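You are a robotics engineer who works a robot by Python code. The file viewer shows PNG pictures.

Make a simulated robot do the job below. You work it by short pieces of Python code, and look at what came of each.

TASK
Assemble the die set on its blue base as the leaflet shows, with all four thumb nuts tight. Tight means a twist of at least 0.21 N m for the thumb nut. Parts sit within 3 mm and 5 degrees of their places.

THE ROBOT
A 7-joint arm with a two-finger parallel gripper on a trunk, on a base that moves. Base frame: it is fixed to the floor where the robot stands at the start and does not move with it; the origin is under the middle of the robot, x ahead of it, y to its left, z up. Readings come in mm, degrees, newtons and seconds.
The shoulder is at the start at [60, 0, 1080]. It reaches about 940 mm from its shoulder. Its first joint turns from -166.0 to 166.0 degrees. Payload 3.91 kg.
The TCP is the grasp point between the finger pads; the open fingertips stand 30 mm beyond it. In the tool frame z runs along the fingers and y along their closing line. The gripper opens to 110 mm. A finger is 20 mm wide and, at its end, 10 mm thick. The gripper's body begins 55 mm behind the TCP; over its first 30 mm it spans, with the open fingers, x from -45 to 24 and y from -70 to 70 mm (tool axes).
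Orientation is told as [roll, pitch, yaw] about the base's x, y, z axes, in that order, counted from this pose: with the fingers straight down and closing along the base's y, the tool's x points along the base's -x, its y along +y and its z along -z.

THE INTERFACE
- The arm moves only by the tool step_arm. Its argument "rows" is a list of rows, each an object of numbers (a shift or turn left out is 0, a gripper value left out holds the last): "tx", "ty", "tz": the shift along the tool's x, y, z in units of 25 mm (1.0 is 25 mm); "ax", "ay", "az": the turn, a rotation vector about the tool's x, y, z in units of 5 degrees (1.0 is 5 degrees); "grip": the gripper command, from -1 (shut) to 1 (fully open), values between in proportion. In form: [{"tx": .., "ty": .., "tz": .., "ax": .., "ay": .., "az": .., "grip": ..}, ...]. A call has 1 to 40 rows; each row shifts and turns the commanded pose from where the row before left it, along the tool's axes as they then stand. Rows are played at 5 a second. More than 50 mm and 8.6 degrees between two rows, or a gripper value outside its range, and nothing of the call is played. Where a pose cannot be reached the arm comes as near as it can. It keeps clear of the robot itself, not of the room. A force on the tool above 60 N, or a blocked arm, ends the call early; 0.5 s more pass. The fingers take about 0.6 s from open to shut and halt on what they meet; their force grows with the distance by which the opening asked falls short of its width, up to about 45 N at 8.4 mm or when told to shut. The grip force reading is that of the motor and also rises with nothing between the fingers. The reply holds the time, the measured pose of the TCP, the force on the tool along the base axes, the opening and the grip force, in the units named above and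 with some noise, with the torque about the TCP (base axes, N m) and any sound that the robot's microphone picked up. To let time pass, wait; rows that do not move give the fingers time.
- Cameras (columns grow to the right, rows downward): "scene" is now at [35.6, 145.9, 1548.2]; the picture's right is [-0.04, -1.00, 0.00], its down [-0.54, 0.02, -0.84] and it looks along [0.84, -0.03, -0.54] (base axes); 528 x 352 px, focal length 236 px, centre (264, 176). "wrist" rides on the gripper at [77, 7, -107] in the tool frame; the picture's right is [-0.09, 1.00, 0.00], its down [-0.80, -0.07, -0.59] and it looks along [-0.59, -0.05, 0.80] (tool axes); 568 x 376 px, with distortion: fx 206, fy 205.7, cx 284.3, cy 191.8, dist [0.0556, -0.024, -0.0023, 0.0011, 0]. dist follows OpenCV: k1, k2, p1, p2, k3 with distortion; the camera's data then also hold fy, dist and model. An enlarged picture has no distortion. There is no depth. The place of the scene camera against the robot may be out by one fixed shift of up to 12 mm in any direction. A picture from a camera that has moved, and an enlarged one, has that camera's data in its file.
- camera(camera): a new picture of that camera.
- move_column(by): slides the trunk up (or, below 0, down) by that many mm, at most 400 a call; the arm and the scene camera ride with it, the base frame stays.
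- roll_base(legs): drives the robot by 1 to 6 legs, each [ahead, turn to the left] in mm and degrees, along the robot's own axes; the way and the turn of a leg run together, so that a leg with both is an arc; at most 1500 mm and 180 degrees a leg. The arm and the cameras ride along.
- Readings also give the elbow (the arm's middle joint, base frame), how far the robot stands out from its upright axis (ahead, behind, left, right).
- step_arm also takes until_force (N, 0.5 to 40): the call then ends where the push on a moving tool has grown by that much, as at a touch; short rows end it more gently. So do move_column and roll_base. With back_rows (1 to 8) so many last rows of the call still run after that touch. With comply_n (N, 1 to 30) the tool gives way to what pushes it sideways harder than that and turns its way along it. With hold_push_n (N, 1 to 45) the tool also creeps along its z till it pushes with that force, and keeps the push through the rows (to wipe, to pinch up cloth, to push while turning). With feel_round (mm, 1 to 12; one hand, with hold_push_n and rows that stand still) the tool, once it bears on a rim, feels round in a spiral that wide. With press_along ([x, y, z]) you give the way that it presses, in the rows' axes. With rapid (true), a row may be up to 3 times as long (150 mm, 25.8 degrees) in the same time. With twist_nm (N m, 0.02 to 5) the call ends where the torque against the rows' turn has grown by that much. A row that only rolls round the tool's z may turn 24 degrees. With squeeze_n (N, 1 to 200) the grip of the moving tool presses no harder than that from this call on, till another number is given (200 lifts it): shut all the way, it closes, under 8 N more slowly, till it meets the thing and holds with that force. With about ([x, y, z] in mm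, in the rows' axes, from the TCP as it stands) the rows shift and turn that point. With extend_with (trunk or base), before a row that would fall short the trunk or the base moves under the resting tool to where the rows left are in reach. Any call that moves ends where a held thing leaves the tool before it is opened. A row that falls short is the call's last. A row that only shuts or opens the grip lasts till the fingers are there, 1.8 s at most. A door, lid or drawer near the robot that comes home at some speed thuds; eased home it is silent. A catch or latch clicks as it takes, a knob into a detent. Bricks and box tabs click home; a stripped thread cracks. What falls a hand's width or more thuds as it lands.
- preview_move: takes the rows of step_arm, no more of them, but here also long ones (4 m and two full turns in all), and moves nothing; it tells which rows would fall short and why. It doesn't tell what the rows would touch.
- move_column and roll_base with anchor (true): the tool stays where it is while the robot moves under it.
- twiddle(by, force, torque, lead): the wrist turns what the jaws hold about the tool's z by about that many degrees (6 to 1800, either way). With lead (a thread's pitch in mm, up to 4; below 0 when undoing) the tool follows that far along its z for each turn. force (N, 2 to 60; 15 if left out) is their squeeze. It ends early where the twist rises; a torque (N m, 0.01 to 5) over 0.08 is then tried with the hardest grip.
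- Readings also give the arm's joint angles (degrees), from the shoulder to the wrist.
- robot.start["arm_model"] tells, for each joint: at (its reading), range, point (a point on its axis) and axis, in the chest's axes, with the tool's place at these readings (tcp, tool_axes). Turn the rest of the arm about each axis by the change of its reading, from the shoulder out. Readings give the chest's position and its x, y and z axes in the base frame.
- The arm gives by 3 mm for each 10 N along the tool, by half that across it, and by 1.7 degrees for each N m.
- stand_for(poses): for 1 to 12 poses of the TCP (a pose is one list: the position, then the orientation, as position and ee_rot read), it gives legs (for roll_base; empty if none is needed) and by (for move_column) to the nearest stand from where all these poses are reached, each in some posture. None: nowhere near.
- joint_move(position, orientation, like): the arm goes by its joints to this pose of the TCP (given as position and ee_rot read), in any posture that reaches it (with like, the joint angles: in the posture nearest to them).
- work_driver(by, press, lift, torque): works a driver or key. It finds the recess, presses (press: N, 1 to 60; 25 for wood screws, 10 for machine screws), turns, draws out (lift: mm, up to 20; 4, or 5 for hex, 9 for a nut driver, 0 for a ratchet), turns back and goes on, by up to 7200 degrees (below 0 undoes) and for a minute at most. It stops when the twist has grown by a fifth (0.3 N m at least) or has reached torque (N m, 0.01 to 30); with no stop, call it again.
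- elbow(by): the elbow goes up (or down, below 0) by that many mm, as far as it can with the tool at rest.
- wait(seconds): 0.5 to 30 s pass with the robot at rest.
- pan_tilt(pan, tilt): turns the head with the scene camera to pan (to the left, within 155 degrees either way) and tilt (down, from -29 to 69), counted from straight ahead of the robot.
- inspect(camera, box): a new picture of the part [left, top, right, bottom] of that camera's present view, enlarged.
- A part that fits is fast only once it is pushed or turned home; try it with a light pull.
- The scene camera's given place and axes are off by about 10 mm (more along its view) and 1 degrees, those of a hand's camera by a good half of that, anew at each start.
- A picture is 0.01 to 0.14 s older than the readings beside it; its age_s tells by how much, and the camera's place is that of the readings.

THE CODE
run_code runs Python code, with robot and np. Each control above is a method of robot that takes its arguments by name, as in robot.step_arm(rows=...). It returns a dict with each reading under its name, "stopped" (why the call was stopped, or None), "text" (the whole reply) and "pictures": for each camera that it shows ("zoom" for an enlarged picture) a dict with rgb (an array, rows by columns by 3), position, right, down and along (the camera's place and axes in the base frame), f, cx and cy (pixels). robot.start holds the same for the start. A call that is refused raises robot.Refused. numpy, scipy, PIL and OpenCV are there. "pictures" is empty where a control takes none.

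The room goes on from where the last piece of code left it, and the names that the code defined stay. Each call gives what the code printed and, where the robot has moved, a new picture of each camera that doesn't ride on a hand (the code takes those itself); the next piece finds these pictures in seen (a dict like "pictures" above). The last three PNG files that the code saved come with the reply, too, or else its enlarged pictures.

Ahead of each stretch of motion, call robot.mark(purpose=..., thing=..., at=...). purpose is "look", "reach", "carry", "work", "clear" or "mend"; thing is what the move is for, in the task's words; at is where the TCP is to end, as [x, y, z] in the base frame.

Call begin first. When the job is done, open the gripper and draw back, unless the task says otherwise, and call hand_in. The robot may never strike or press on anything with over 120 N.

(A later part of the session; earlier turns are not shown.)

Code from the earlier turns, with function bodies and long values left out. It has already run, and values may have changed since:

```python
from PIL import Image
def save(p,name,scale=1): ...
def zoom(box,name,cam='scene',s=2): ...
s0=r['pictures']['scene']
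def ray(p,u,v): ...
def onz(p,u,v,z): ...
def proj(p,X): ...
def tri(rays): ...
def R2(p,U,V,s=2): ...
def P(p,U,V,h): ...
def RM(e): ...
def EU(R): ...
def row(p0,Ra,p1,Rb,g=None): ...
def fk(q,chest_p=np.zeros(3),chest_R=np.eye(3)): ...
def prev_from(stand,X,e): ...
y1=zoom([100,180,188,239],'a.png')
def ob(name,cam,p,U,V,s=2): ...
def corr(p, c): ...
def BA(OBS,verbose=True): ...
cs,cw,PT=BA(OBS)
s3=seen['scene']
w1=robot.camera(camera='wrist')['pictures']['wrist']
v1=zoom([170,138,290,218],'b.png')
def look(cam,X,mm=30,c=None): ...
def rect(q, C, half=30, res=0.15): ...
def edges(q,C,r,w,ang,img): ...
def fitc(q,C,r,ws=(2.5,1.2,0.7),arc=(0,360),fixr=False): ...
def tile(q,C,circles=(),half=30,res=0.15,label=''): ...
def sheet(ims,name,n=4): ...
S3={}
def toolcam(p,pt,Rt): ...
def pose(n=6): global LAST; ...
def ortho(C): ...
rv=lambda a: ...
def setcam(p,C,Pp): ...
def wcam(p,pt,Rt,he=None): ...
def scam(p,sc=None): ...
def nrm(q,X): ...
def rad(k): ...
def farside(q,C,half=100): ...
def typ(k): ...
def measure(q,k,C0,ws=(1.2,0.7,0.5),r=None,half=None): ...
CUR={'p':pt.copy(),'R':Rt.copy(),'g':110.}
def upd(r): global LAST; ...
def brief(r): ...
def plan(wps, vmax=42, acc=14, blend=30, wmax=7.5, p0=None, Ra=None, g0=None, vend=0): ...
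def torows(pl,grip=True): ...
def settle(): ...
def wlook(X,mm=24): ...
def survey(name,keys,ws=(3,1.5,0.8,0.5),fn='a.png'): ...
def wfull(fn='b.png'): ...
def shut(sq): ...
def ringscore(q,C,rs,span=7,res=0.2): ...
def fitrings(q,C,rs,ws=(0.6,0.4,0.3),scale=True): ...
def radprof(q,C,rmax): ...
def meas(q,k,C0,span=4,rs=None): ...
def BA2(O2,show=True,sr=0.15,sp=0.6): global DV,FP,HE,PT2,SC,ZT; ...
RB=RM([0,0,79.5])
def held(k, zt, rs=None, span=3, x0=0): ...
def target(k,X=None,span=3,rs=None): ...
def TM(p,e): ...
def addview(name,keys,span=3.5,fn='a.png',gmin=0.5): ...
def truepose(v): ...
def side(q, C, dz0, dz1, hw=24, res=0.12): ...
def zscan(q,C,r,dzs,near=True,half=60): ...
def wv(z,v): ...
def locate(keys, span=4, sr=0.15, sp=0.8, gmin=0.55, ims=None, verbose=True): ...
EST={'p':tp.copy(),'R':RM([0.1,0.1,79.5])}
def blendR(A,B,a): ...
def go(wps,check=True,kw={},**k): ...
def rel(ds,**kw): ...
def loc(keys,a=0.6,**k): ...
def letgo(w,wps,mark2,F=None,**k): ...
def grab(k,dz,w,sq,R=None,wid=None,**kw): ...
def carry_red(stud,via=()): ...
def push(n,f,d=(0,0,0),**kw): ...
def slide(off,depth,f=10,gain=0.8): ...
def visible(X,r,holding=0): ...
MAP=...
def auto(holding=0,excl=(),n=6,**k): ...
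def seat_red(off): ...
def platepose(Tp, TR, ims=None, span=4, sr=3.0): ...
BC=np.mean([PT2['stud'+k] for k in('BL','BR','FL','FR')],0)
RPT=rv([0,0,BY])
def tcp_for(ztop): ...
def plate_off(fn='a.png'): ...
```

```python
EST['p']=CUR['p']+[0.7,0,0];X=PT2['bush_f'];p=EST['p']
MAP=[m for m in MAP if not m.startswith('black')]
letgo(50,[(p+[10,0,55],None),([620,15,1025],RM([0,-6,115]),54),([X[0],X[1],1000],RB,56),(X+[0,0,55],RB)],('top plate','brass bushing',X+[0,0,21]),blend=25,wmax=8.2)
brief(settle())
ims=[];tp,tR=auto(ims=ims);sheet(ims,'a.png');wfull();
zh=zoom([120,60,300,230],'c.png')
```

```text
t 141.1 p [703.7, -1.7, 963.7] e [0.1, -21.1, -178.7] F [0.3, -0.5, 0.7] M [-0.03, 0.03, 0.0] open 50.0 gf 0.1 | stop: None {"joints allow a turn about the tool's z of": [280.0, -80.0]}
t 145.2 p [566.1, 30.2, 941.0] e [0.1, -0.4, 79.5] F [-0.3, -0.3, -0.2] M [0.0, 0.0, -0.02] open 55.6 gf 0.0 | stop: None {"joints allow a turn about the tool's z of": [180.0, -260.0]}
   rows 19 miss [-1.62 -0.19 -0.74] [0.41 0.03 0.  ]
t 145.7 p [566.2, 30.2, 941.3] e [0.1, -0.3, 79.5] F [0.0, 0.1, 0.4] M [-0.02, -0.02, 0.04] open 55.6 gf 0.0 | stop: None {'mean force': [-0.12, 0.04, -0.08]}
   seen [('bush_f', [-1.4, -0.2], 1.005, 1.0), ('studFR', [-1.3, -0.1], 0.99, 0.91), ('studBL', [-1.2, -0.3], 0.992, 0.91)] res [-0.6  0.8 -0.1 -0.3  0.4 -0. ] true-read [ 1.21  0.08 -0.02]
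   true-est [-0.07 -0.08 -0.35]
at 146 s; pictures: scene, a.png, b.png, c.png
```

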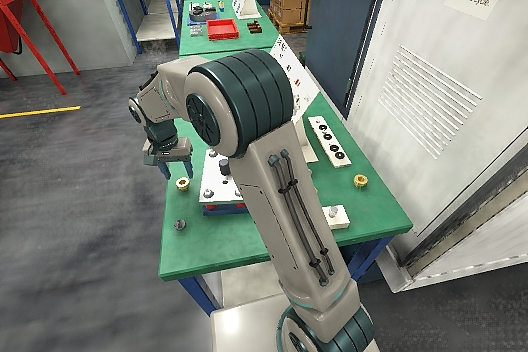

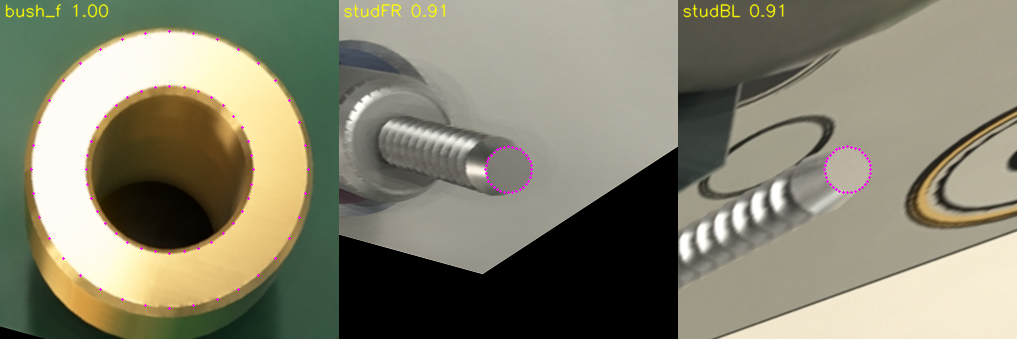

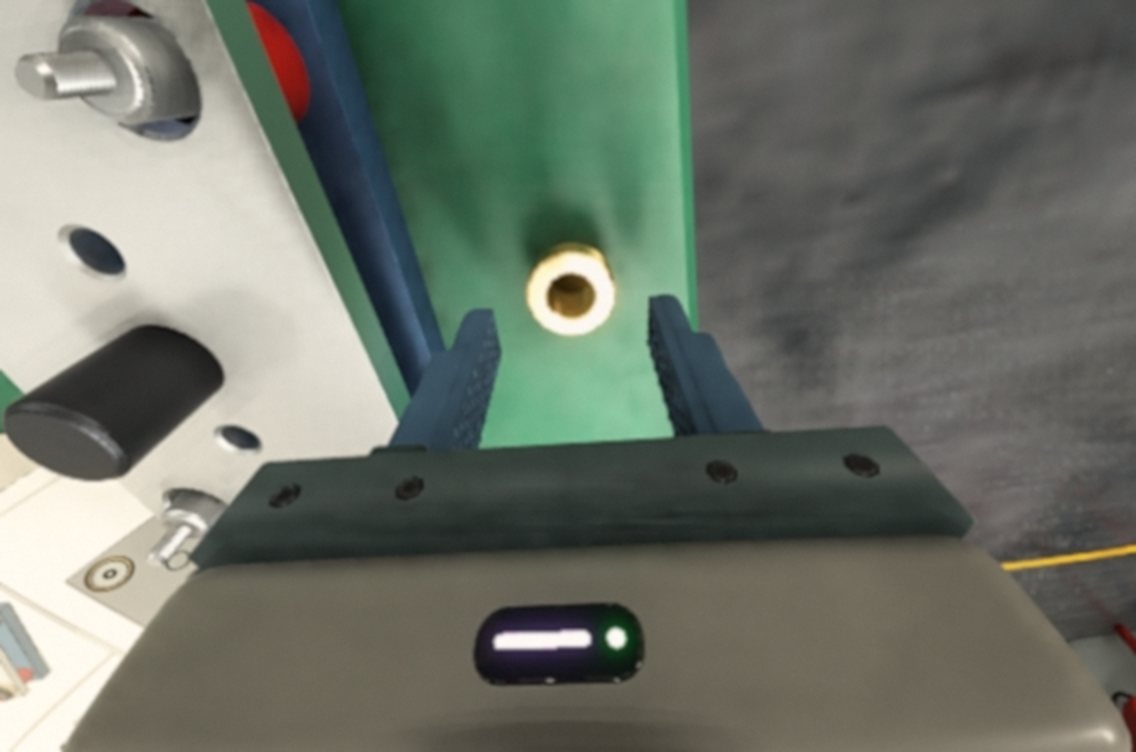

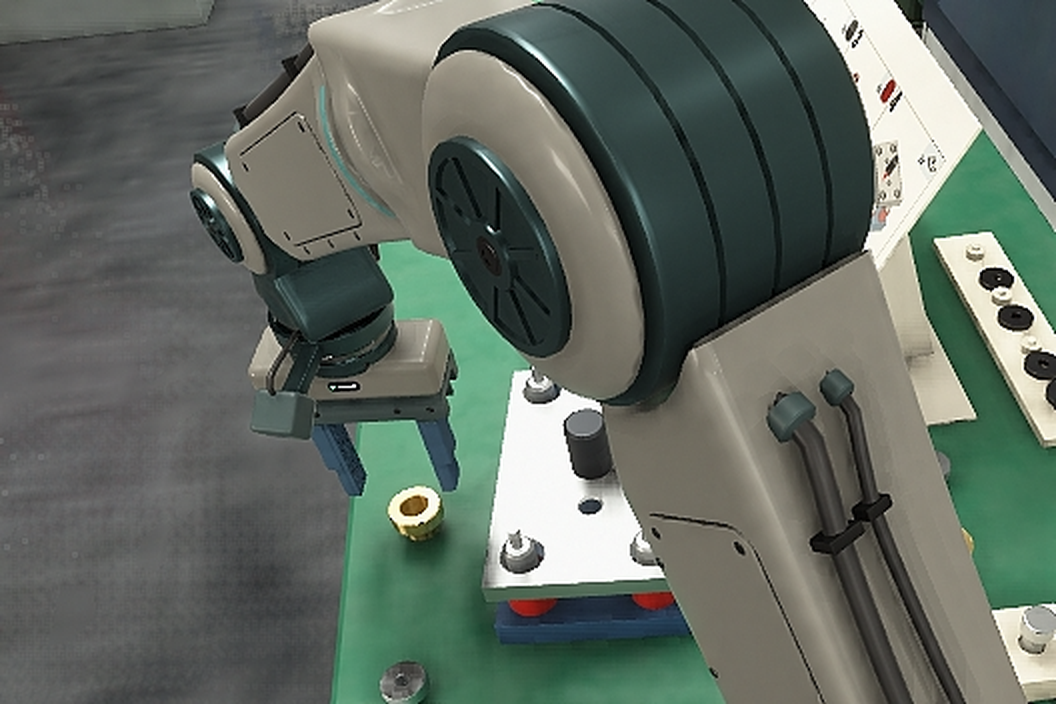

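```python
h,hd,im1=grab('bush_f',21,50,25,wid=37.3);MAP.remove('bush_f')
H=np.array([(h[0]+2*hd[0])/3,0,(h[2]+2*hd[2])/3])
def carry_bush(stud,via=None):
    X=PT2[stud];p=EST['p'];tgt=np.array([X[0],X[1],942.5])-RB@(H+[0,0,27])
    robot.mark(purpose='carry',thing='brass bushing',at=[float(X[0]),float(X[1]),960.])
    go((via or [([p[0],p[1],1026],RB)])+[([tgt[0],tgt[1],1026],RB),(tgt,RB)],blend=20);brief(settle())
carry_bush('studFL')
PT2['smallL']=np.array([BC[0]+0.6,BC[1]-0.2,927.3])+RPT@[38,0,0];PT2['smallR']=np.array([BC[0]+0.6,BC[1]-0.2,927.3])+RPT@[-38,0,0]
ims=[im1];tp,tR=auto(holding=(19,48),ims=ims);sheet(ims,'a.png');wfull();
off=tp+tR@(H+[0,0,27])-PT2['studFL'];print('off',off)
```

```text
t 146.9 p [567.0, 30.3, 905.9] e [0.1, -0.3, 79.5] F [0.4, -0.2, 0.5] M [-0.03, 0.0, 0.02] open 50.3 gf 0.0 | stop: None {"joints allow a turn about the tool's z of": [180.0, -260.0]}
   rows 4 miss [-0.72 -0.09 -1.84] [0.31 0.04 0.  ]
t 148.5 p [567.2, 30.8, 905.9] e [0.2, 0.2, 79.5] F [-0.3, -1.4, 3.4] M [0.0, 0.04, 0.0] open 37.0 gf 22.2 | stop: None {'mean force': [-0.01, -0.26, 0.54], "joints allow a turn about the tool's z of": [180.0, -260.0]}
   held [-0.55 -0.05 21.  ] [ 0.42  0.02 19.34] 1.013 0.97
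t 151.0 p [671.8, 86.2, 988.4] e [0.1, 0.1, 79.5] F [0.2, -0.3, -1.6] M [0.02, -0.02, 0.01] open 37.0 gf 21.6 | stop: None {"joints allow a turn about the tool's z of": [190.0, -240.0]}
   rows 10 miss [-1.7   1.44 -0.99] [-0.08  0.12 -0.  ]
t 151.5 p [671.9, 86.1, 988.4] e [0.1, 0.1, 79.5] F [0.3, 0.5, -1.1] M [0.0, -0.01, 0.0] open 37.0 gf 22.3 | stop: None {'mean force': [0.2, 0.03, -1.21]}
   seen [('studBL', [-0.2, -0.3], 0.994, 0.89), ('nut_l', [-0.5, -0.2], 1.006, 1.0), ('bush_near', [0.1, -0.6], 1.01, 0.86)] res [-0.2  0.4 -0.2 -0.2  0.2 -0.1] true-read [ 0.51  0.47 -0.43]
   true-est [-0.83  1.6  -1.27]
off [ -1.19   1.78 -13.27]
at 151 s; pictures: scene, a.png, b.png
```

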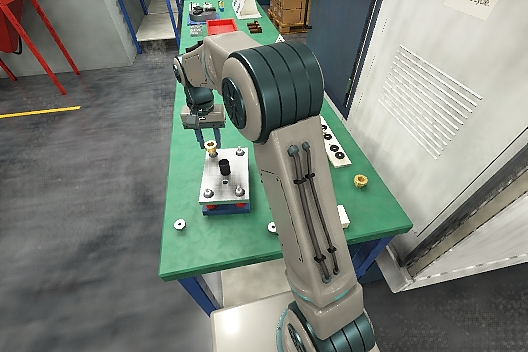

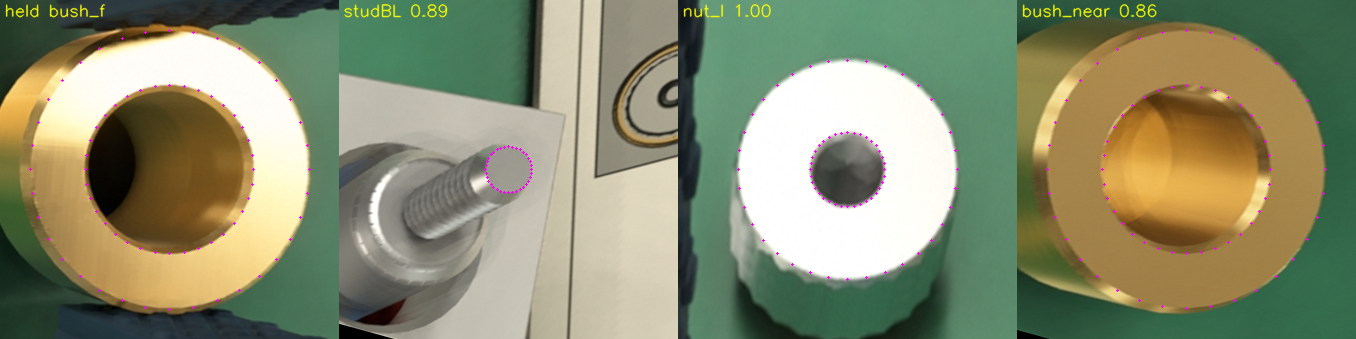

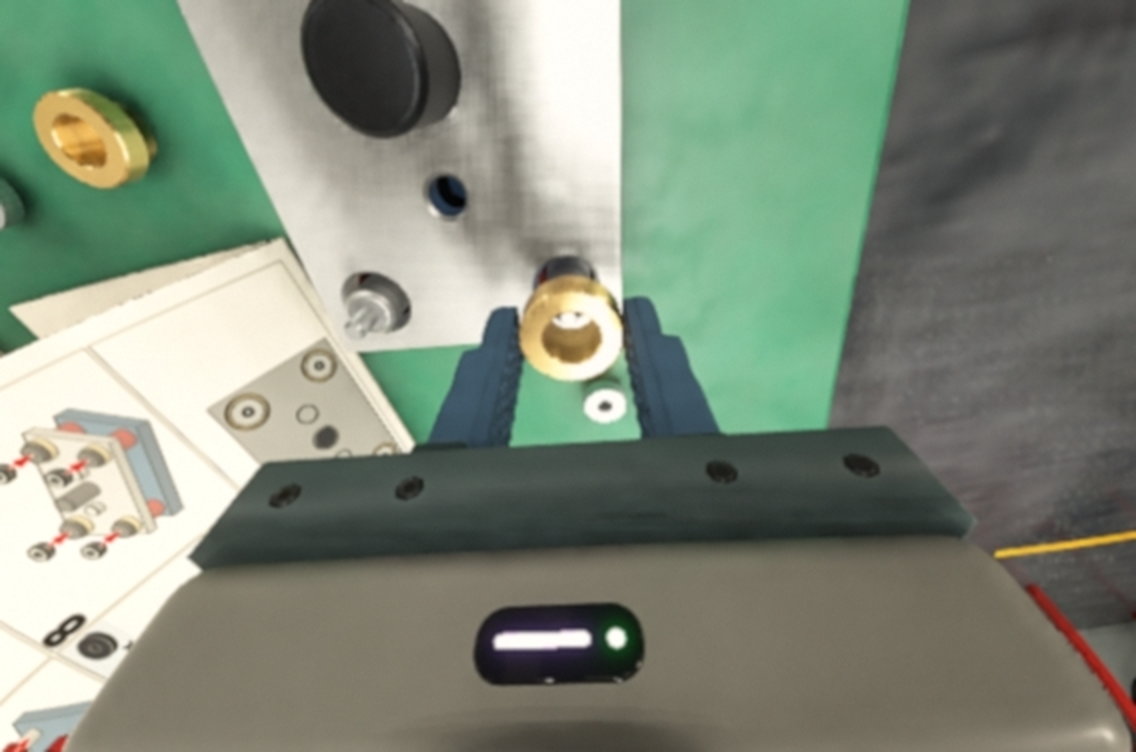

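```python
slide(off,off[2]+954.35-912.3,f=12,gain=0.7)
print('bush top z',CUR['p'][2]-H[2])
h,hd,s,g,im2=held('bush',20);print('held',h,hd,s,g)
ims=[im2];tp,tR=auto(holding=(19,48),ims=ims);sheet(ims,'a.png');print('top',tp+tR@hd)
save(wlook(CUR['p']-[0,0,25],40),'b.png',2)
```

```text
t 153.4 p [674.8, 84.6, 971.6] e [0.3, 0.2, 79.5] F [-2.6, 0.7, -0.8] M [0.0, 0.07, 0.02] open 37.0 gf 22.1 | stop: stopped in row 7: the force on the tool changed by as much as was asked; the commanded pose now lies on the row's line, as far along as the tool got {"joints allow a turn about the tool's z of": [190.0, -240.0], 'stopped in row 7': "the force on the tool changed by as much as was asked; the commanded pose now lies on the row's line, as far along as the tool got"}
t 153.9 p [674.8, 84.6, 971.6] e [0.3, 0.2, 79.5] F [-3.0, 1.0, -0.7] M [0.05, 0.07, -0.02] open 37.0 gf 22.5 | stop: None {'mean force': [-2.47, 0.7, -1.32]}
bush top z 951.7057281813726
held [-1.99 -0.27 20.  ] [ 0.4  -0.08 16.02] 1.0320785617054324 0.7791666666666667
   seen [('studFL', [0.9, 1.1], 1.009, 1.0), ('studBL', [1.6, 0.8], 0.996, 0.94)] res [-0.1 -0.3  0.2  0.1] true-read [-0.7  -0.37 -1.05]
   true-est [ 0.52 -0.46 -1.05]
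top [674.    83.77 954.53]
at 154 s; pictures: scene, a.png, b.png
```

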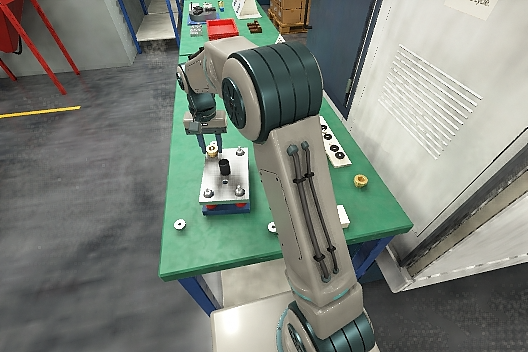

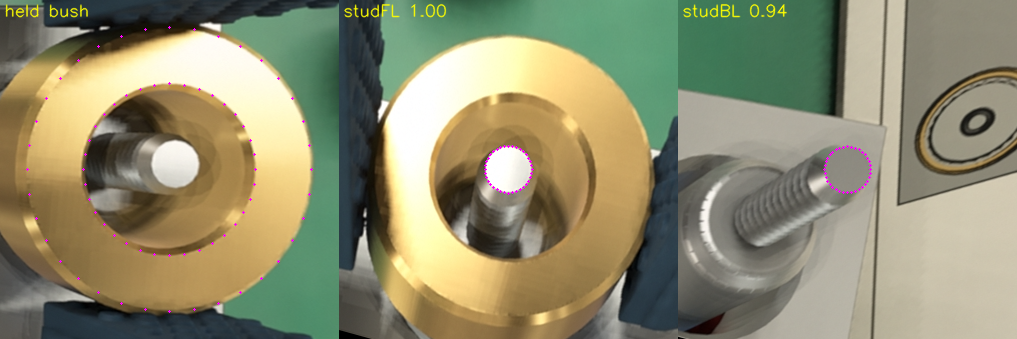

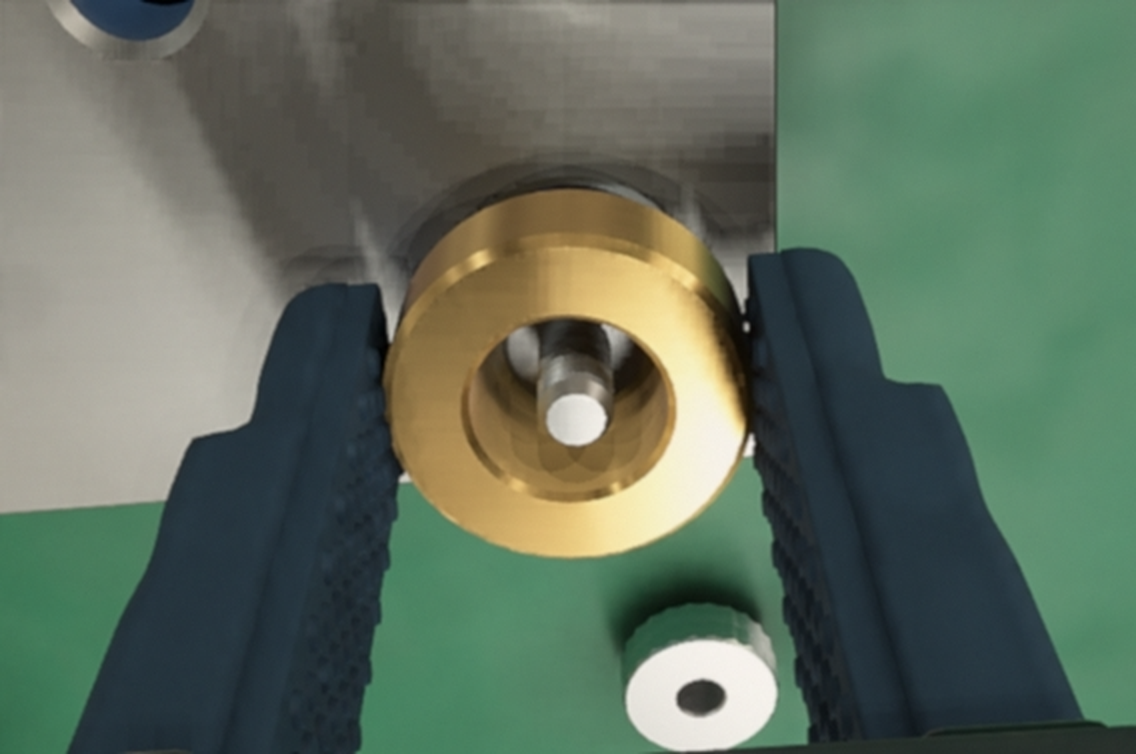

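```python
z=look('scene',PT2['studFL']-[0,0,15]+[-8,-3,-5],mm=30);qs=scam(z);save(z,'a.png',2)
im=side(qs,np.array([673.5,84.7,940.]),-30,30,hw=35,res=0.1);Image.fromarray(im).save('b.png')
C,s,g=meas(qs,'bush',np.array([673.8,84,954.5]),span=3);print('bush top (scene)',C,s,g)
C,s,g=meas(qs,'stud',PT2['studFL'],span=2);print('stud',C-PT2['studFL'],s,g)
z=look('scene',PT2['studFR']-[0,0,25]+[-8,-3,-5],mm=30);q2=scam(z)
for k in('FR','BR'):
    C,s,g=meas(q2,'hole',PT2['stud'+k]*[1,1,0]+[0,0,927.3],span=2);C2,s2_,g2=meas(q2,'stud',PT2['stud'+k],span=2);print(k,C-PT2['stud'+k],s,g,C2-PT2['stud'+k])
dz=np.arange(3,-36,-0.1)
for r_ in(12.5,13,): print(zscan(scam(S3['bush_f']),PT2['bush_f'],r_,dz,half=35))
Image.fromarray(side(scam(S3['bush_f']),PT2['bush_f'],-45,20,hw=30,res=0.1)).save('c.png')
```

```text
bush top (scene) [674.67  82.47 954.5 ] 1.0117973513314482 0.5916666666666667
stud [ 0.37 -0.49  0.  ] 1.004703130974607 0.9416666666666667
FR [  1.42  -0.54 -27.05] 1.0038599800989247 0.8333333333333334 [ 0.47 -0.42  0.  ]
BR [  1.44  -0.02 -27.05] 0.999905327664036 0.575 [ 0.24 -0.45  0.  ]
[(1.9, 5.56), (-6.5, 1.8), (-8.4, 4.23), (-12.4, 0.95), (-19.3, 2.92), (-26.1, 1.77), (-29.8, 0.92), (-35.0, 0.86)]
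[(2.5, 5.27), (-5.9, 1.85), (-7.9, 4.09), (-11.8, 0.94), (-18.7, 2.98), (-25.5, 1.8), (-29.2, 0.92), (-34.4, 0.85)]
at 154 s; pictures: a.png, b.png, c.png
```

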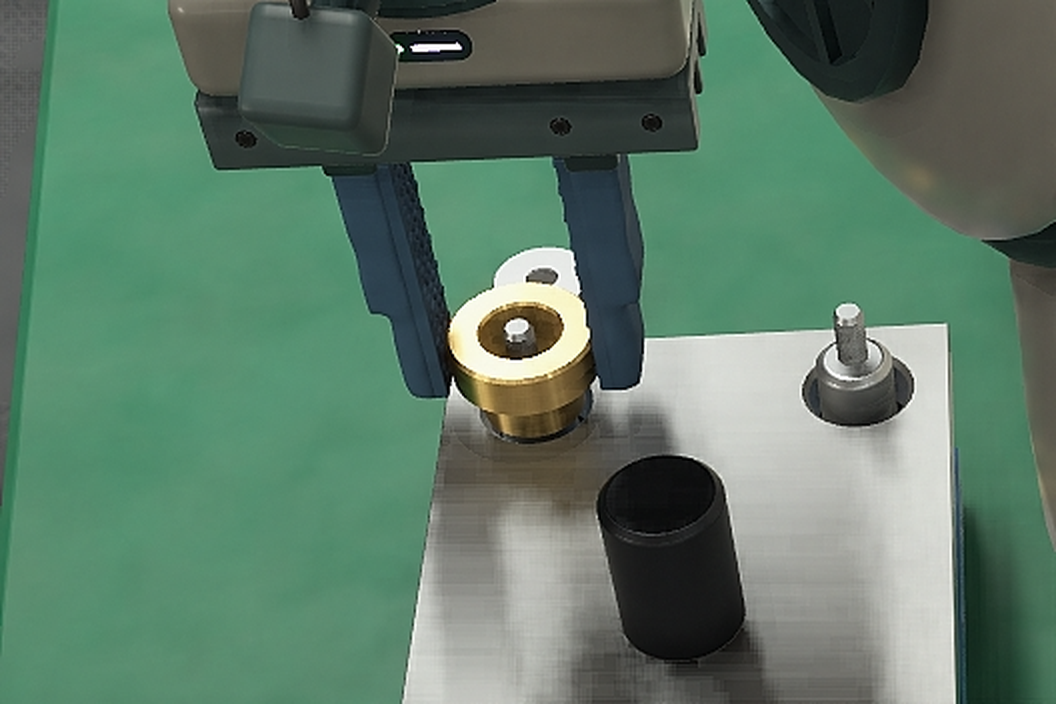

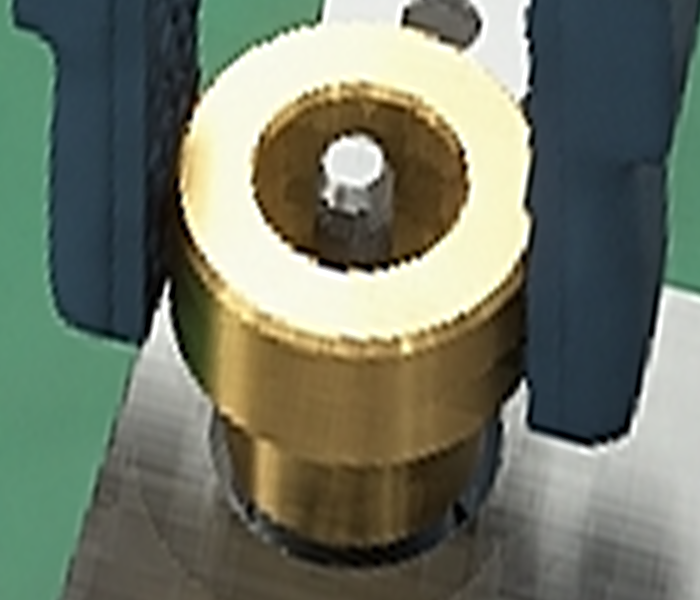

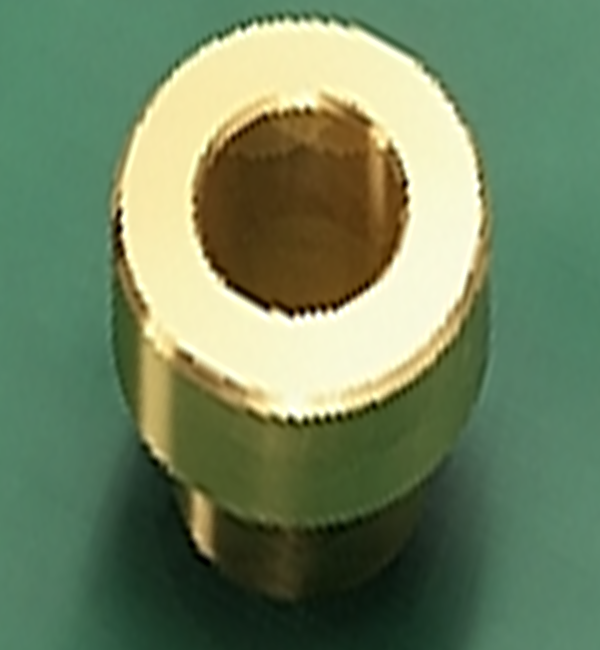

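```python
robot.mark(purpose='work',thing='brass bushing',at=[673.5,84.7,957.])
R=EST['R']
def twist(degs,f,d=(0,0,0),**kw):
    R=EST['R'];rows=[row(np.zeros(3),R,np.array(d,float),R)]+[{'az':a/5} for a in degs]
    r=upd(robot.step_arm(rows=rows,hold_push_n=f,**kw));brief(r)
    EST['p']=EST['p']+d;EST['p'][2]=CUR['p'][2];EST['R']=CUR['R'] if r['stopped'] else R@rv([0,0,sum(degs)]);return r
twist([0,5,5,5,0,-5,-5,-5,0],12,d=(-0.5,0.4,0),squeeze_n=200)
brief(settle())
h,hd,s,g,im2=held('bush',16);print('held',h,hd,s,g)
ims=[im2];tp,tR=auto(holding=(15,44),ims=ims);sheet(ims,'a.png');print('top',tp+tR@hd)
z=look('scene',PT2['studFL']-[0,0,15]+[-8,-3,-5],mm=30);qs=scam(z);save(z,'b.png',2)
```

```text
t 156.1 p [673.8, 84.1, 957.9] e [0.0, 0.0, 78.8] F [-4.2, -0.3, 10.2] M [-0.11, -0.08, -0.16] open 36.6 gf 43.4 | stop: None {"joints allow a turn about the tool's z of": [190.0, -240.0]}
t 156.6 p [673.8, 84.1, 957.9] e [0.0, -0.1, 79.4] F [-3.6, 0.1, 10.0] M [-0.11, 0.01, -0.12] open 36.6 gf 43.3 | stop: None {'mean force': [-3.15, 0.71, 10.44]}
held [ 0.22 -0.05 16.  ] [ 0.02 -0.06 16.33] 0.9973625076385795 0.6833333333333333
   seen [('studFL', [0.1, -0.3], 0.993, 0.93), ('studBL', [0.0, -0.2], 0.987, 0.89)] res [ 0.1  0.2 -0.  -0.2] true-read [-0.14  0.18  0.18]
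   true-est [ 0.27 -0.53  0.18]
top [673.72  84.28 941.75]
at 157 s; pictures: scene, a.png, b.png
```

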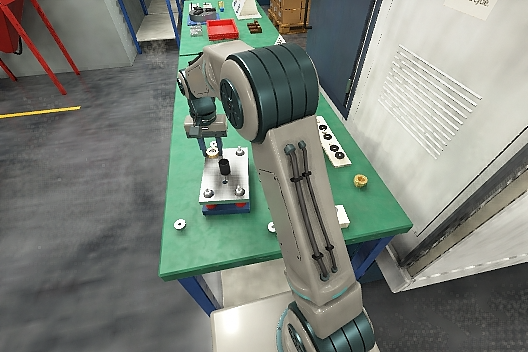

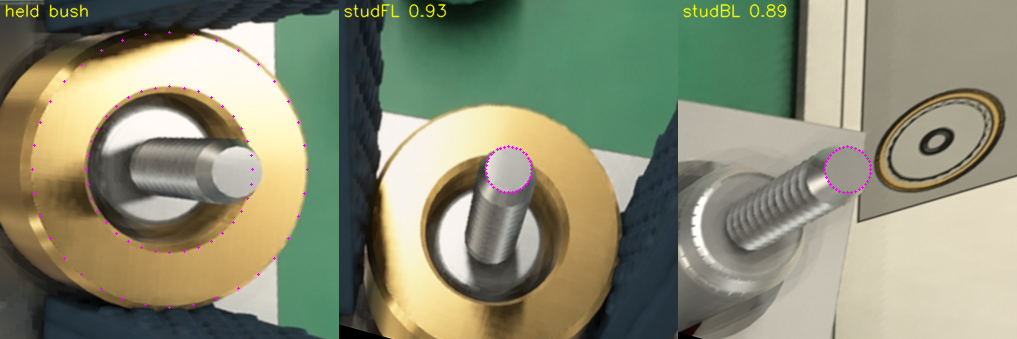

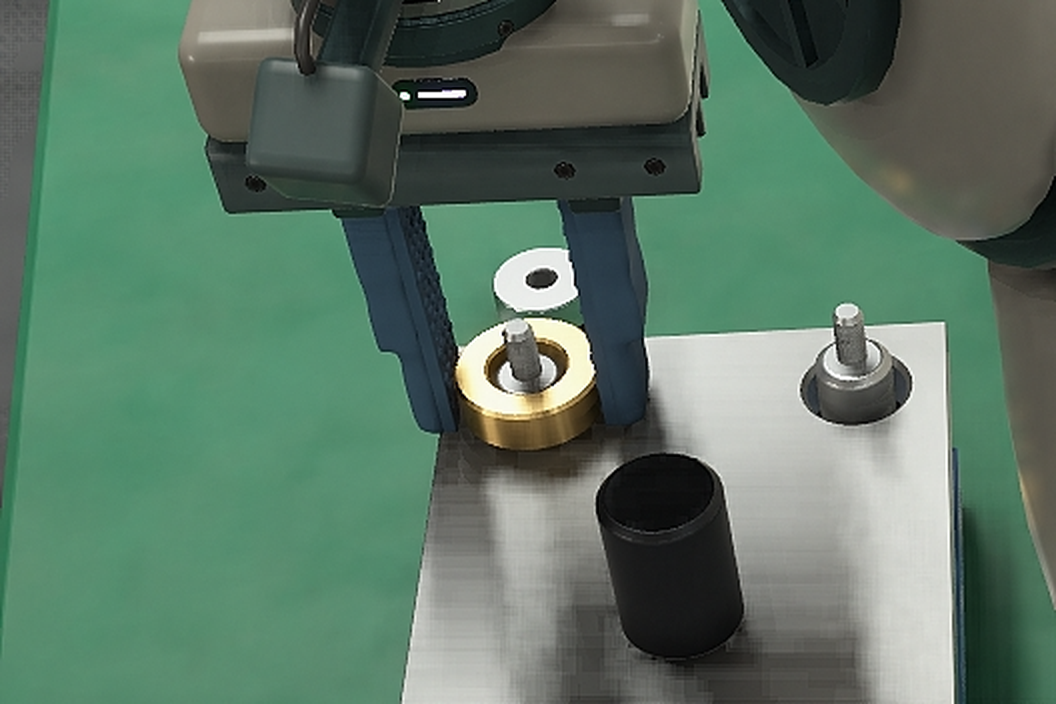

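```python
def release(w,thing,up=None):
    F=np.array(LAST.get('mean force',LAST['wrist_force']));R=EST['R']
    d=np.array([0.2*F[0],0.2*F[1],max(0.35*F[2],0) if up is None else up])
    robot.mark(purpose='clear',thing=thing,at=[float(a) for a in CUR['p']+[0,0,1]])
    rows=([row(np.zeros(3),R,d,R)] if np.linalg.norm(d)>0.6 else [])+[{'grip':w/55-1}]
    r=upd(robot.step_arm(rows=rows));CUR['g']=w;brief(r);EST['p'][2]=CUR['p'][2]
release(48,'brass bushing',up=5);brief(settle())
h,hd,s,g,im2=held('bush',19.5);print('held',h,hd,s,g)
ims=[im2];tp,tR=auto(holding=(15,44),ims=ims);sheet(ims,'a.png');print('top',tp+tR@hd)
z=look('scene',PT2['studFL']-[0,0,15]+[-8,-3,-5],mm=30);qs=scam(z);save(z,'b.png',2)
for zz in (939.3,941.3):
    C,s,g=meas(qs,'bush',np.array([673.8,84,zz]),span=3);print('bush top (scene)',C-PT2['studFL'],s,g)
C,s,g=meas(qs,'stud',PT2['studFL'],span=2);print('stud',C-PT2['studFL'],s,g)
```

```text
t 157.3 p [675.6, 83.8, 958.4] e [0.0, 0.0, 79.4] F [0.0, -1.1, 2.7] M [-0.02, 0.06, 0.01] open 48.0 gf 0.0 | stop: None {"joints allow a turn about the tool's z of": [190.0, -240.0]}
t 157.8 p [675.3, 84.0, 958.4] e [0.0, 0.0, 79.4] F [0.4, -0.4, 2.4] M [-0.02, -0.01, 0.02] open 47.9 gf 0.4 | stop: None {'mean force': [0.06, -0.49, 2.4]}
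held [-0.47  1.22 19.5 ] [ 0.48  1.27 17.88] 1.012862846021241 0.7833333333333333
   seen [('studFL', [0.5, -0.4], 0.995, 0.93), ('studBL', [0.8, -0.4], 0.994, 0.86)] res [-0.  -0.   0.1  0. ] true-read [-0.51  0.53 -0.23]
   true-est [ 1.24  0.03 -0.23]
top [673.44  84.3  940.29]
bush top (scene) [ -0.19  -0.25 -15.05] 1.005973728035041 0.8708333333333333
bush top (scene) [ -0.06  -2.52 -13.05] 1.002169880884833 0.8666666666666667
stud [-0.21 -0.58  0.  ] 0.987970445094816 0.9083333333333333
at 158 s; pictures: scene, a.png, b.png
```

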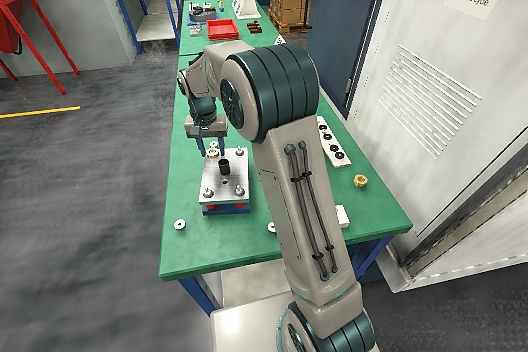

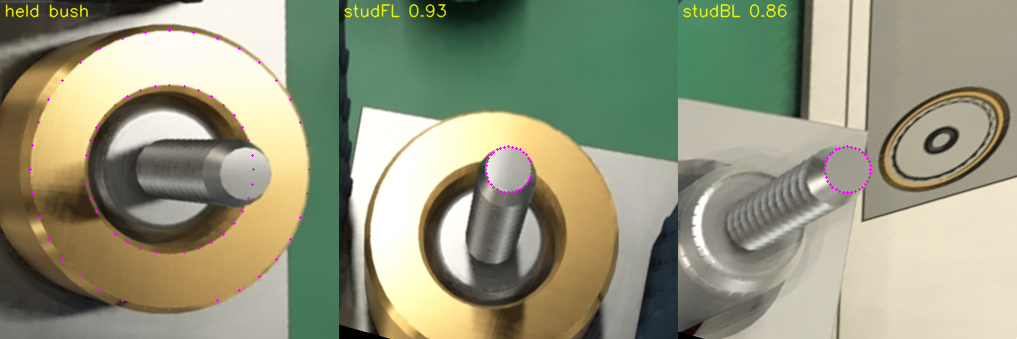

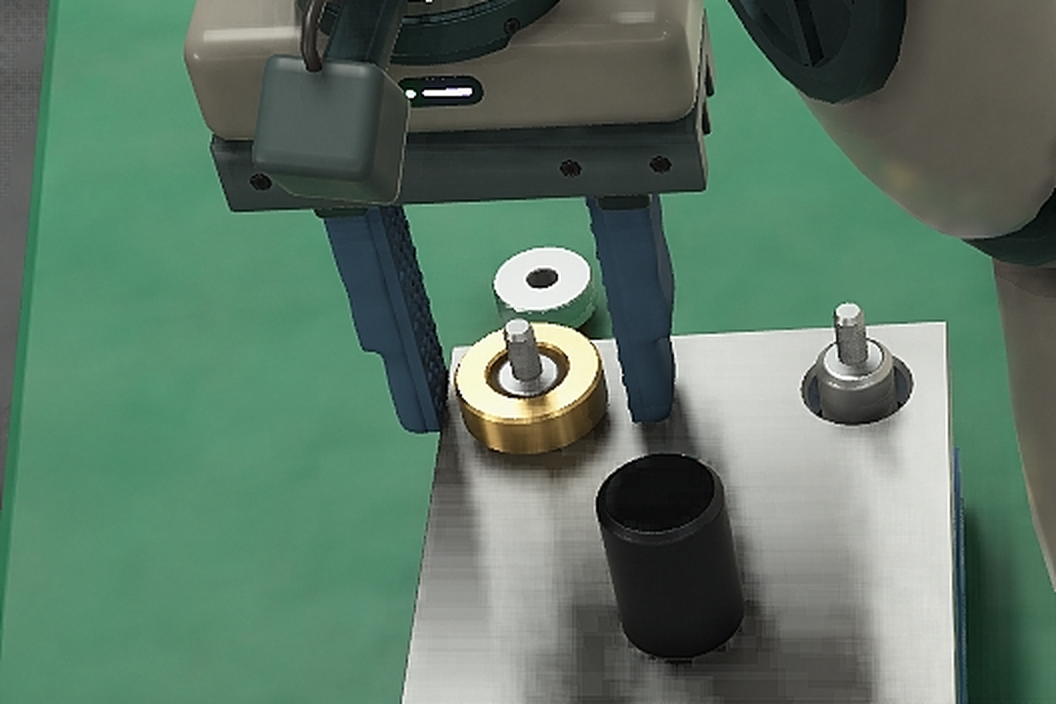

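```python
X=PT2['bush_mid'];p=EST['p']
robot.mark(purpose='reach',thing='second brass bushing',at=[float(a) for a in X+[0,0,21]])
go([([p[0],p[1],1020],RB),([790,-85,1018],RB),([X[0],X[1],990],RB,56),(X+[0,0,55],RB)],blend=25)
brief(settle())
ims=[];tp,tR=auto(ims=ims);sheet(ims,'a.png');wfull();
```

```text
t 161.1 p [931.8, -100.1, 941.2] e [-0.1, 0.2, 79.5] F [0.7, 0.4, 0.6] M [0.03, 0.0, 0.01] open 55.8 gf 0.0 | stop: None {"joints allow a turn about the tool's z of": [180.0, -160.0]}
   rows 14 miss [-1.65 -1.94 -0.54] [-0.21 -0.06  0.  ]
t 161.6 p [931.7, -100.0, 941.4] e [-0.1, 0.2, 79.5] F [0.0, 0.6, -0.7] M [0.03, -0.01, -0.02] open 55.8 gf 0.1 | stop: None {'mean force': [-0.52, 0.24, -0.17]}
   seen [('bush_mid', [0.5, 0.3], 1.007, 0.88), ('bush_far', [0.6, 0.4], 1.006, 0.93)] res [ 0.1 -0.  -0.  -0. ] true-read [-0.4  -0.22 -0.03]
   true-est [-1.9  -1.77 -0.3 ]
at 162 s; pictures: scene, a.png, b.png
```

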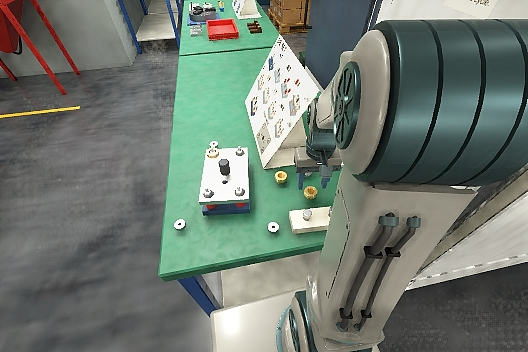

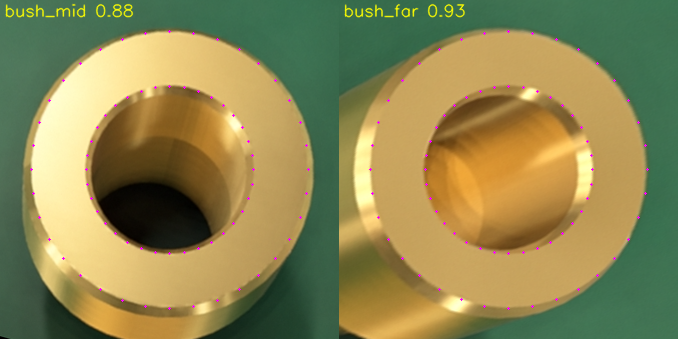

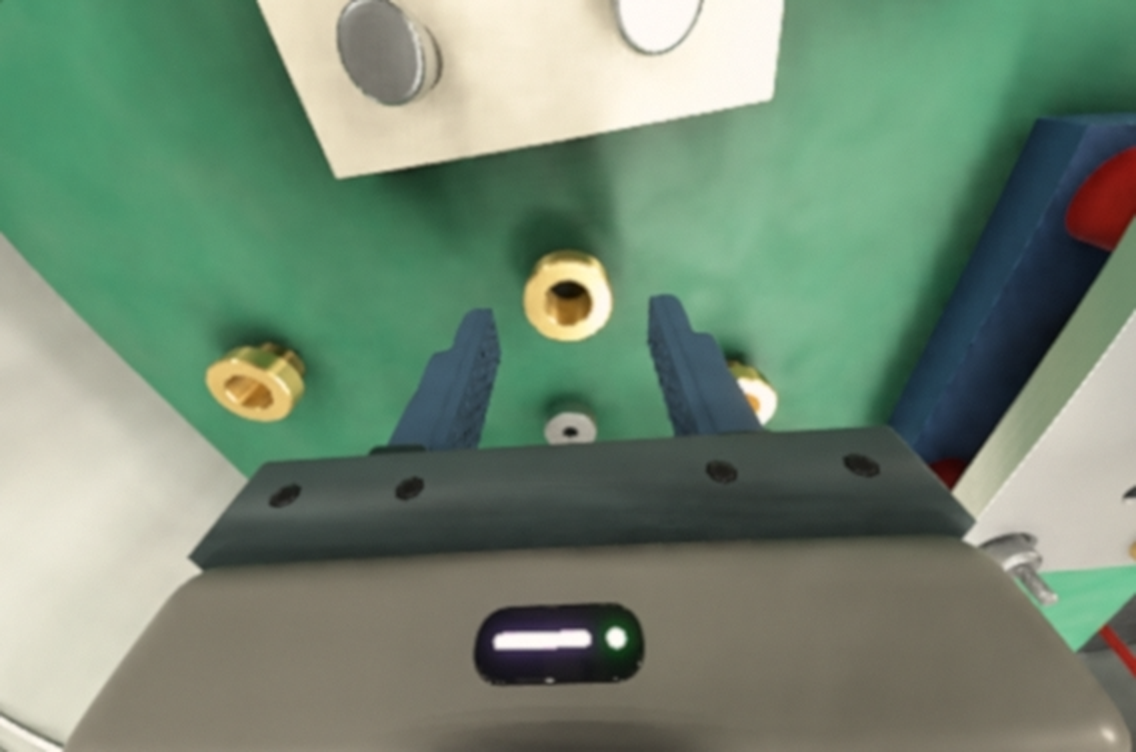

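```python
def plate_check():
    z=look('scene',np.array([BC[0]-8,BC[1]-25,925.]),mm=60);q2=scam(z)
    for k in('FR','BR','BL'):
        C,s,g=meas(q2,'hole',PT2['stud'+k]*[1,1,0]+[0,0,927.3],span=2);C2,s2_,g2=meas(q2,'stud',PT2['stud'+k],span=2);print(k,(C-C2)[:2],round(g,2),'stud',(C2-PT2['stud'+k])[:2])
    return z
save(plate_check(),'c.png',2)
print('leaf bottom',tri([ray(scam(v1),825/2,270/2),ray(wcam(w1,*truepose('w6')),394/2,305/2)]))
print('leaf top',tri([ray(scam(s3),320,90.5),ray(corr(y1,cs),141/2,43/2),ray(corr(s0,cs),285,142)]))
h,hd,im1=grab('bush_mid',21.5,50,200,wid=37.0);MAP.remove('bush_mid')
H=np.array([(h[0]+2*hd[0])/3,0,(h[2]+2*hd[2])/3]);p=EST['p']
carry_bush('studBR',via=[([p[0],p[1],985],RB),([800,-88,1026],RB)])
ims=[im1];tp,tR=auto(holding=(19,48),ims=ims);sheet(ims,'a.png');wfull();
off=tp+tR@(H+[0,0,27])-PT2['studBR'];print('off',off)
```

```text
FR [0.98 0.24] 0.85 stud [ 0.14 -0.45]
BR [1.07 0.84] 0.86 stud [ 0.07 -0.46]
BL [0.13 1.03] 0.81 stud [-0.03 -0.62]
leaf bottom (array([825.57,  44.44, 862.95]), [0.1, 0.1])
leaf top (array([ 969.18,   29.41, 1121.87]), [6.6, 4.1, 2.5])
t 162.7 p [932.9, -98.4, 907.0] e [-0.1, 0.1, 79.5] F [-0.9, -0.8, -0.1] M [0.02, 0.0, 0.0] open 50.8 gf 0.0 | stop: None {"joints allow a turn about the tool's z of": [190.0, -160.0]}
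   rows 4 miss [-0.55 -0.24 -1.24] [-0.12 -0.08  0.  ]
t 163.3 p [932.7, -98.5, 907.0] e [-0.1, 0.1, 79.5] F [0.2, -0.4, 0.2] M [-0.01, -0.01, -0.01] open 36.9 gf 44.7 | stop: None {'mean force': [0.1, -0.12, 0.0], "joints allow a turn about the tool's z of": [190.0, -160.0]}
   held [ 0.28 -0.06 21.5 ] [ 1.06 -0.01 20.16] 1.0105 0.77
t 165.9 p [729.5, -83.2, 989.3] e [-0.1, 0.1, 79.5] F [1.0, 0.1, -1.1] M [0.03, 0.03, 0.01] open 36.9 gf 45.3 | stop: None {"joints allow a turn about the tool's z of": [140.0, -190.0]}
   rows 11 miss [ 1.83 -0.3  -0.8 ] [-0.12 -0.08  0.  ]
t 166.4 p [729.6, -83.1, 989.4] e [-0.1, 0.1, 79.5] F [-1.1, 1.3, -1.2] M [0.01, 0.03, 0.0] open 36.9 gf 44.7 | stop: None {'mean force': [-0.08, 0.11, -1.07]}
   seen [('studFR', [-0.3, -0.2], 0.995, 0.65), ('nut_r', [-0.5, 0.1], 1.003, 0.68), ('bush_near', [-0.9, -0.1], 1.003, 0.74), ('nut_top', [-0.4, -0.3], 1.003, 0.93), ('nut_far', [-1.2, -0.0], 1.0, 0.9)] res [-0.  -0.1  0.1  0.2 -0.1  0.   0.1 -0.  -0.3 -0.1] true-read [ 0.39 -0.02  0.29]
   true-est [ 2.04 -0.18 -0.29]
off [  2.43  -0.3  -12.26]
at 166 s; pictures: scene, c.png, a.png, b.png
```

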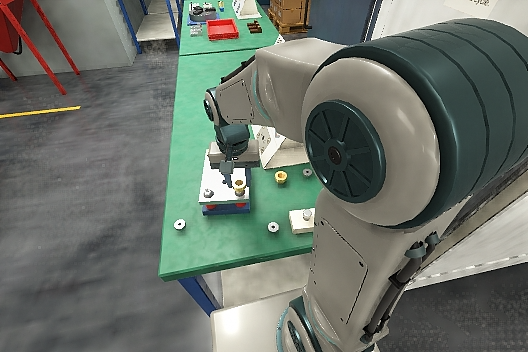

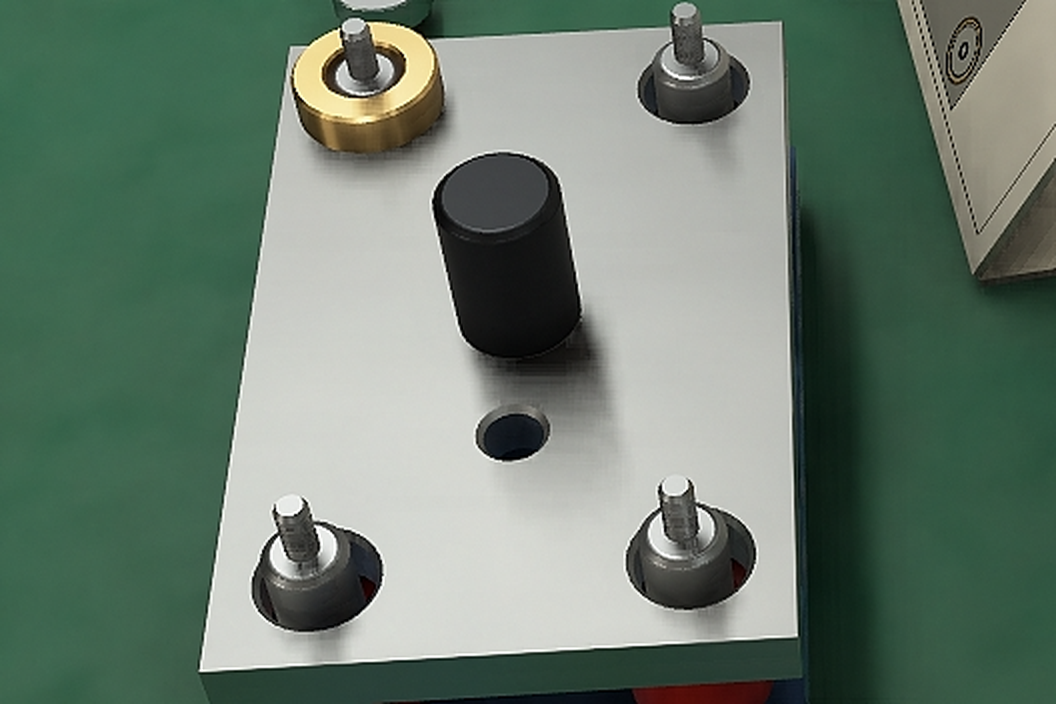

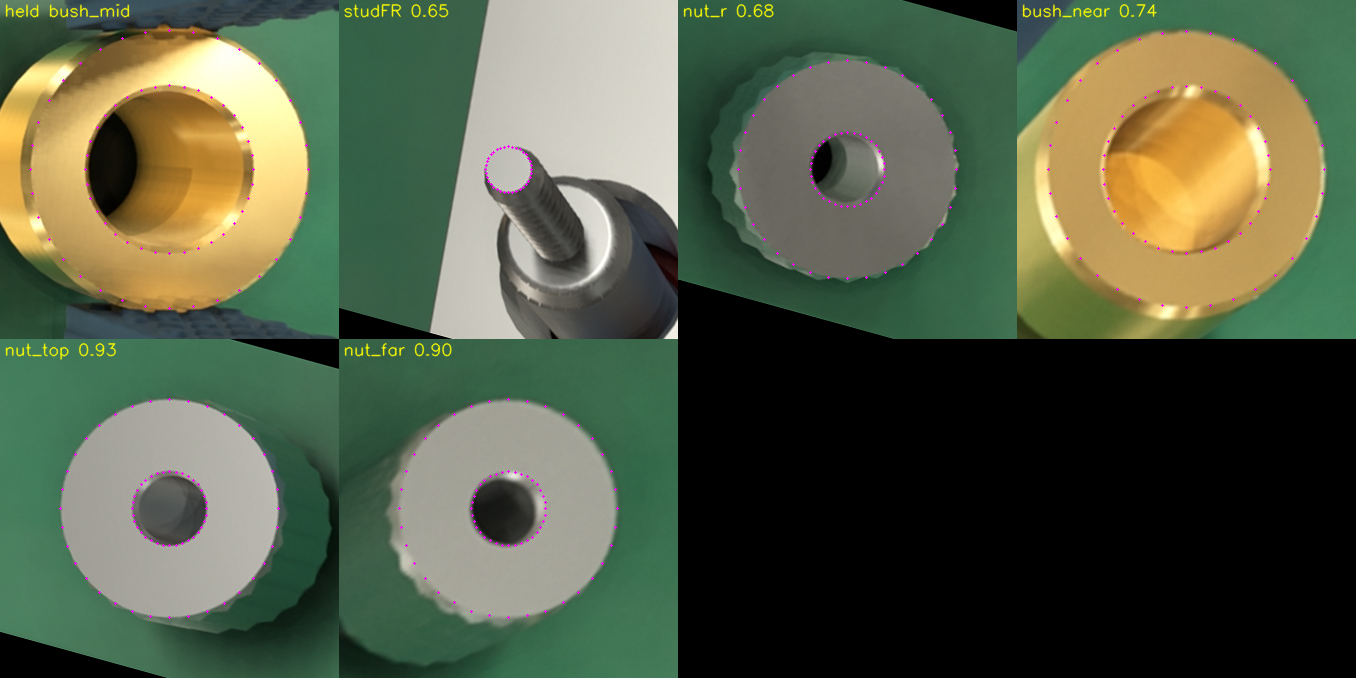

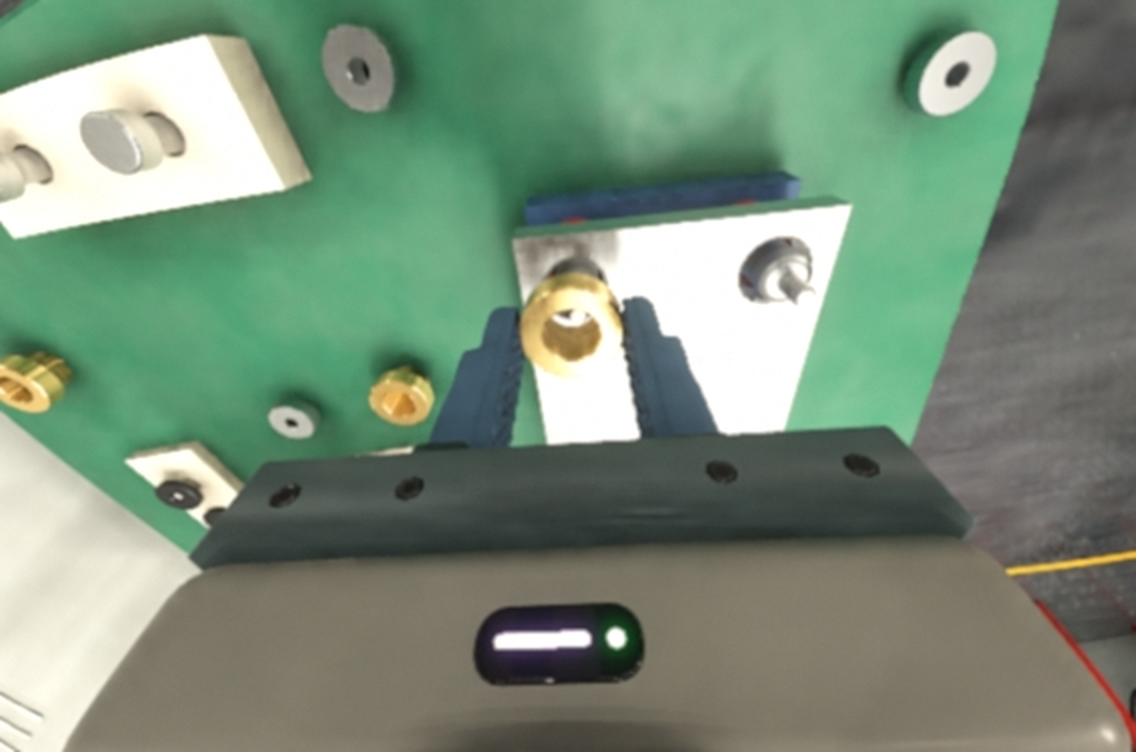

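```python
rel([[-1.5,0.15,-2]]);settle()
tp,tR=auto(holding=(19,48),n=4);off=tp+tR@(H+[0,0,27])-PT2['studBR'];print('off',off)
robot.mark(purpose='work',thing='second brass bushing',at=[727.5,-83.7,960.])
twist([0,0,0,0,5,5,5,-5,-5,-5,0],12,d=(-0.5*off[0],-0.5*off[1],0))
brief(settle())
h,hd,s,g,im2=held('bush',20);print('held',h,hd,s,g)
ims=[im2];tp,tR=auto(holding=(15,44),ims=ims);sheet(ims,'a.png');print('top',tp+tR@hd)
```

```text
t 167.1 p [727.4, -82.7, 987.9] e [-0.1, 0.1, 79.5] F [0.1, 0.9, -1.8] M [0.0, 0.03, 0.02] open 36.9 gf 45.5 | stop: None {"joints allow a turn about the tool's z of": [140.0, -190.0]}
   seen [('studFR', [-1.1, -0.5], 1.0, 0.67), ('nut_r', [-0.8, -0.7], 1.006, 0.68), ('bush_near', [-1.0, -0.5], 1.005, 0.74), ('nut_top', [-1.3, -0.9], 1.005, 0.92)] res [-0.2 -0.1 -0.   0.   0.  -0.1  0.1  0.1] true-read [ 0.9   0.63 -0.33]
   true-est [ 0.73  0.83 -0.14]
off [  0.85   0.79 -14.28]
t 170.3 p [726.4, -83.5, 961.2] e [0.1, 0.0, 79.7] F [-0.7, -3.2, 1.0] M [-0.03, -0.03, -0.04] open 36.9 gf 45.4 | stop: None {"joints allow a turn about the tool's z of": [140.0, -200.0]}
t 170.8 p [726.5, -83.5, 961.2] e [0.1, 0.0, 79.7] F [1.0, -2.7, 1.0] M [-0.01, -0.02, -0.02] open 36.9 gf 44.6 | stop: None {'mean force': [-0.6, -2.58, 1.73]}
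held [ 0.87 -0.01 20.  ] [ 0.28 -0.06 21.02] 0.9920969499463489 0.8208333333333333
   seen [('studBR', [-1.0, -0.2], 0.996, 0.96), ('studFR', [-1.2, -0.2], 1.0, 0.72), ('nut_r', [-0.8, -0.4], 1.007, 0.7), ('nut_top', [-1.5, -0.7], 1.006, 0.93)] res [-0.5  0.2  0.2 -0.3  0.1 -0.1 -0.1  0.2] true-read [ 0.99  0.37 -0.26]
   true-est [-0.2  -0.33 -0.26]
top [727.49 -83.37 939.92]
at 171 s; pictures: scene, a.png
```

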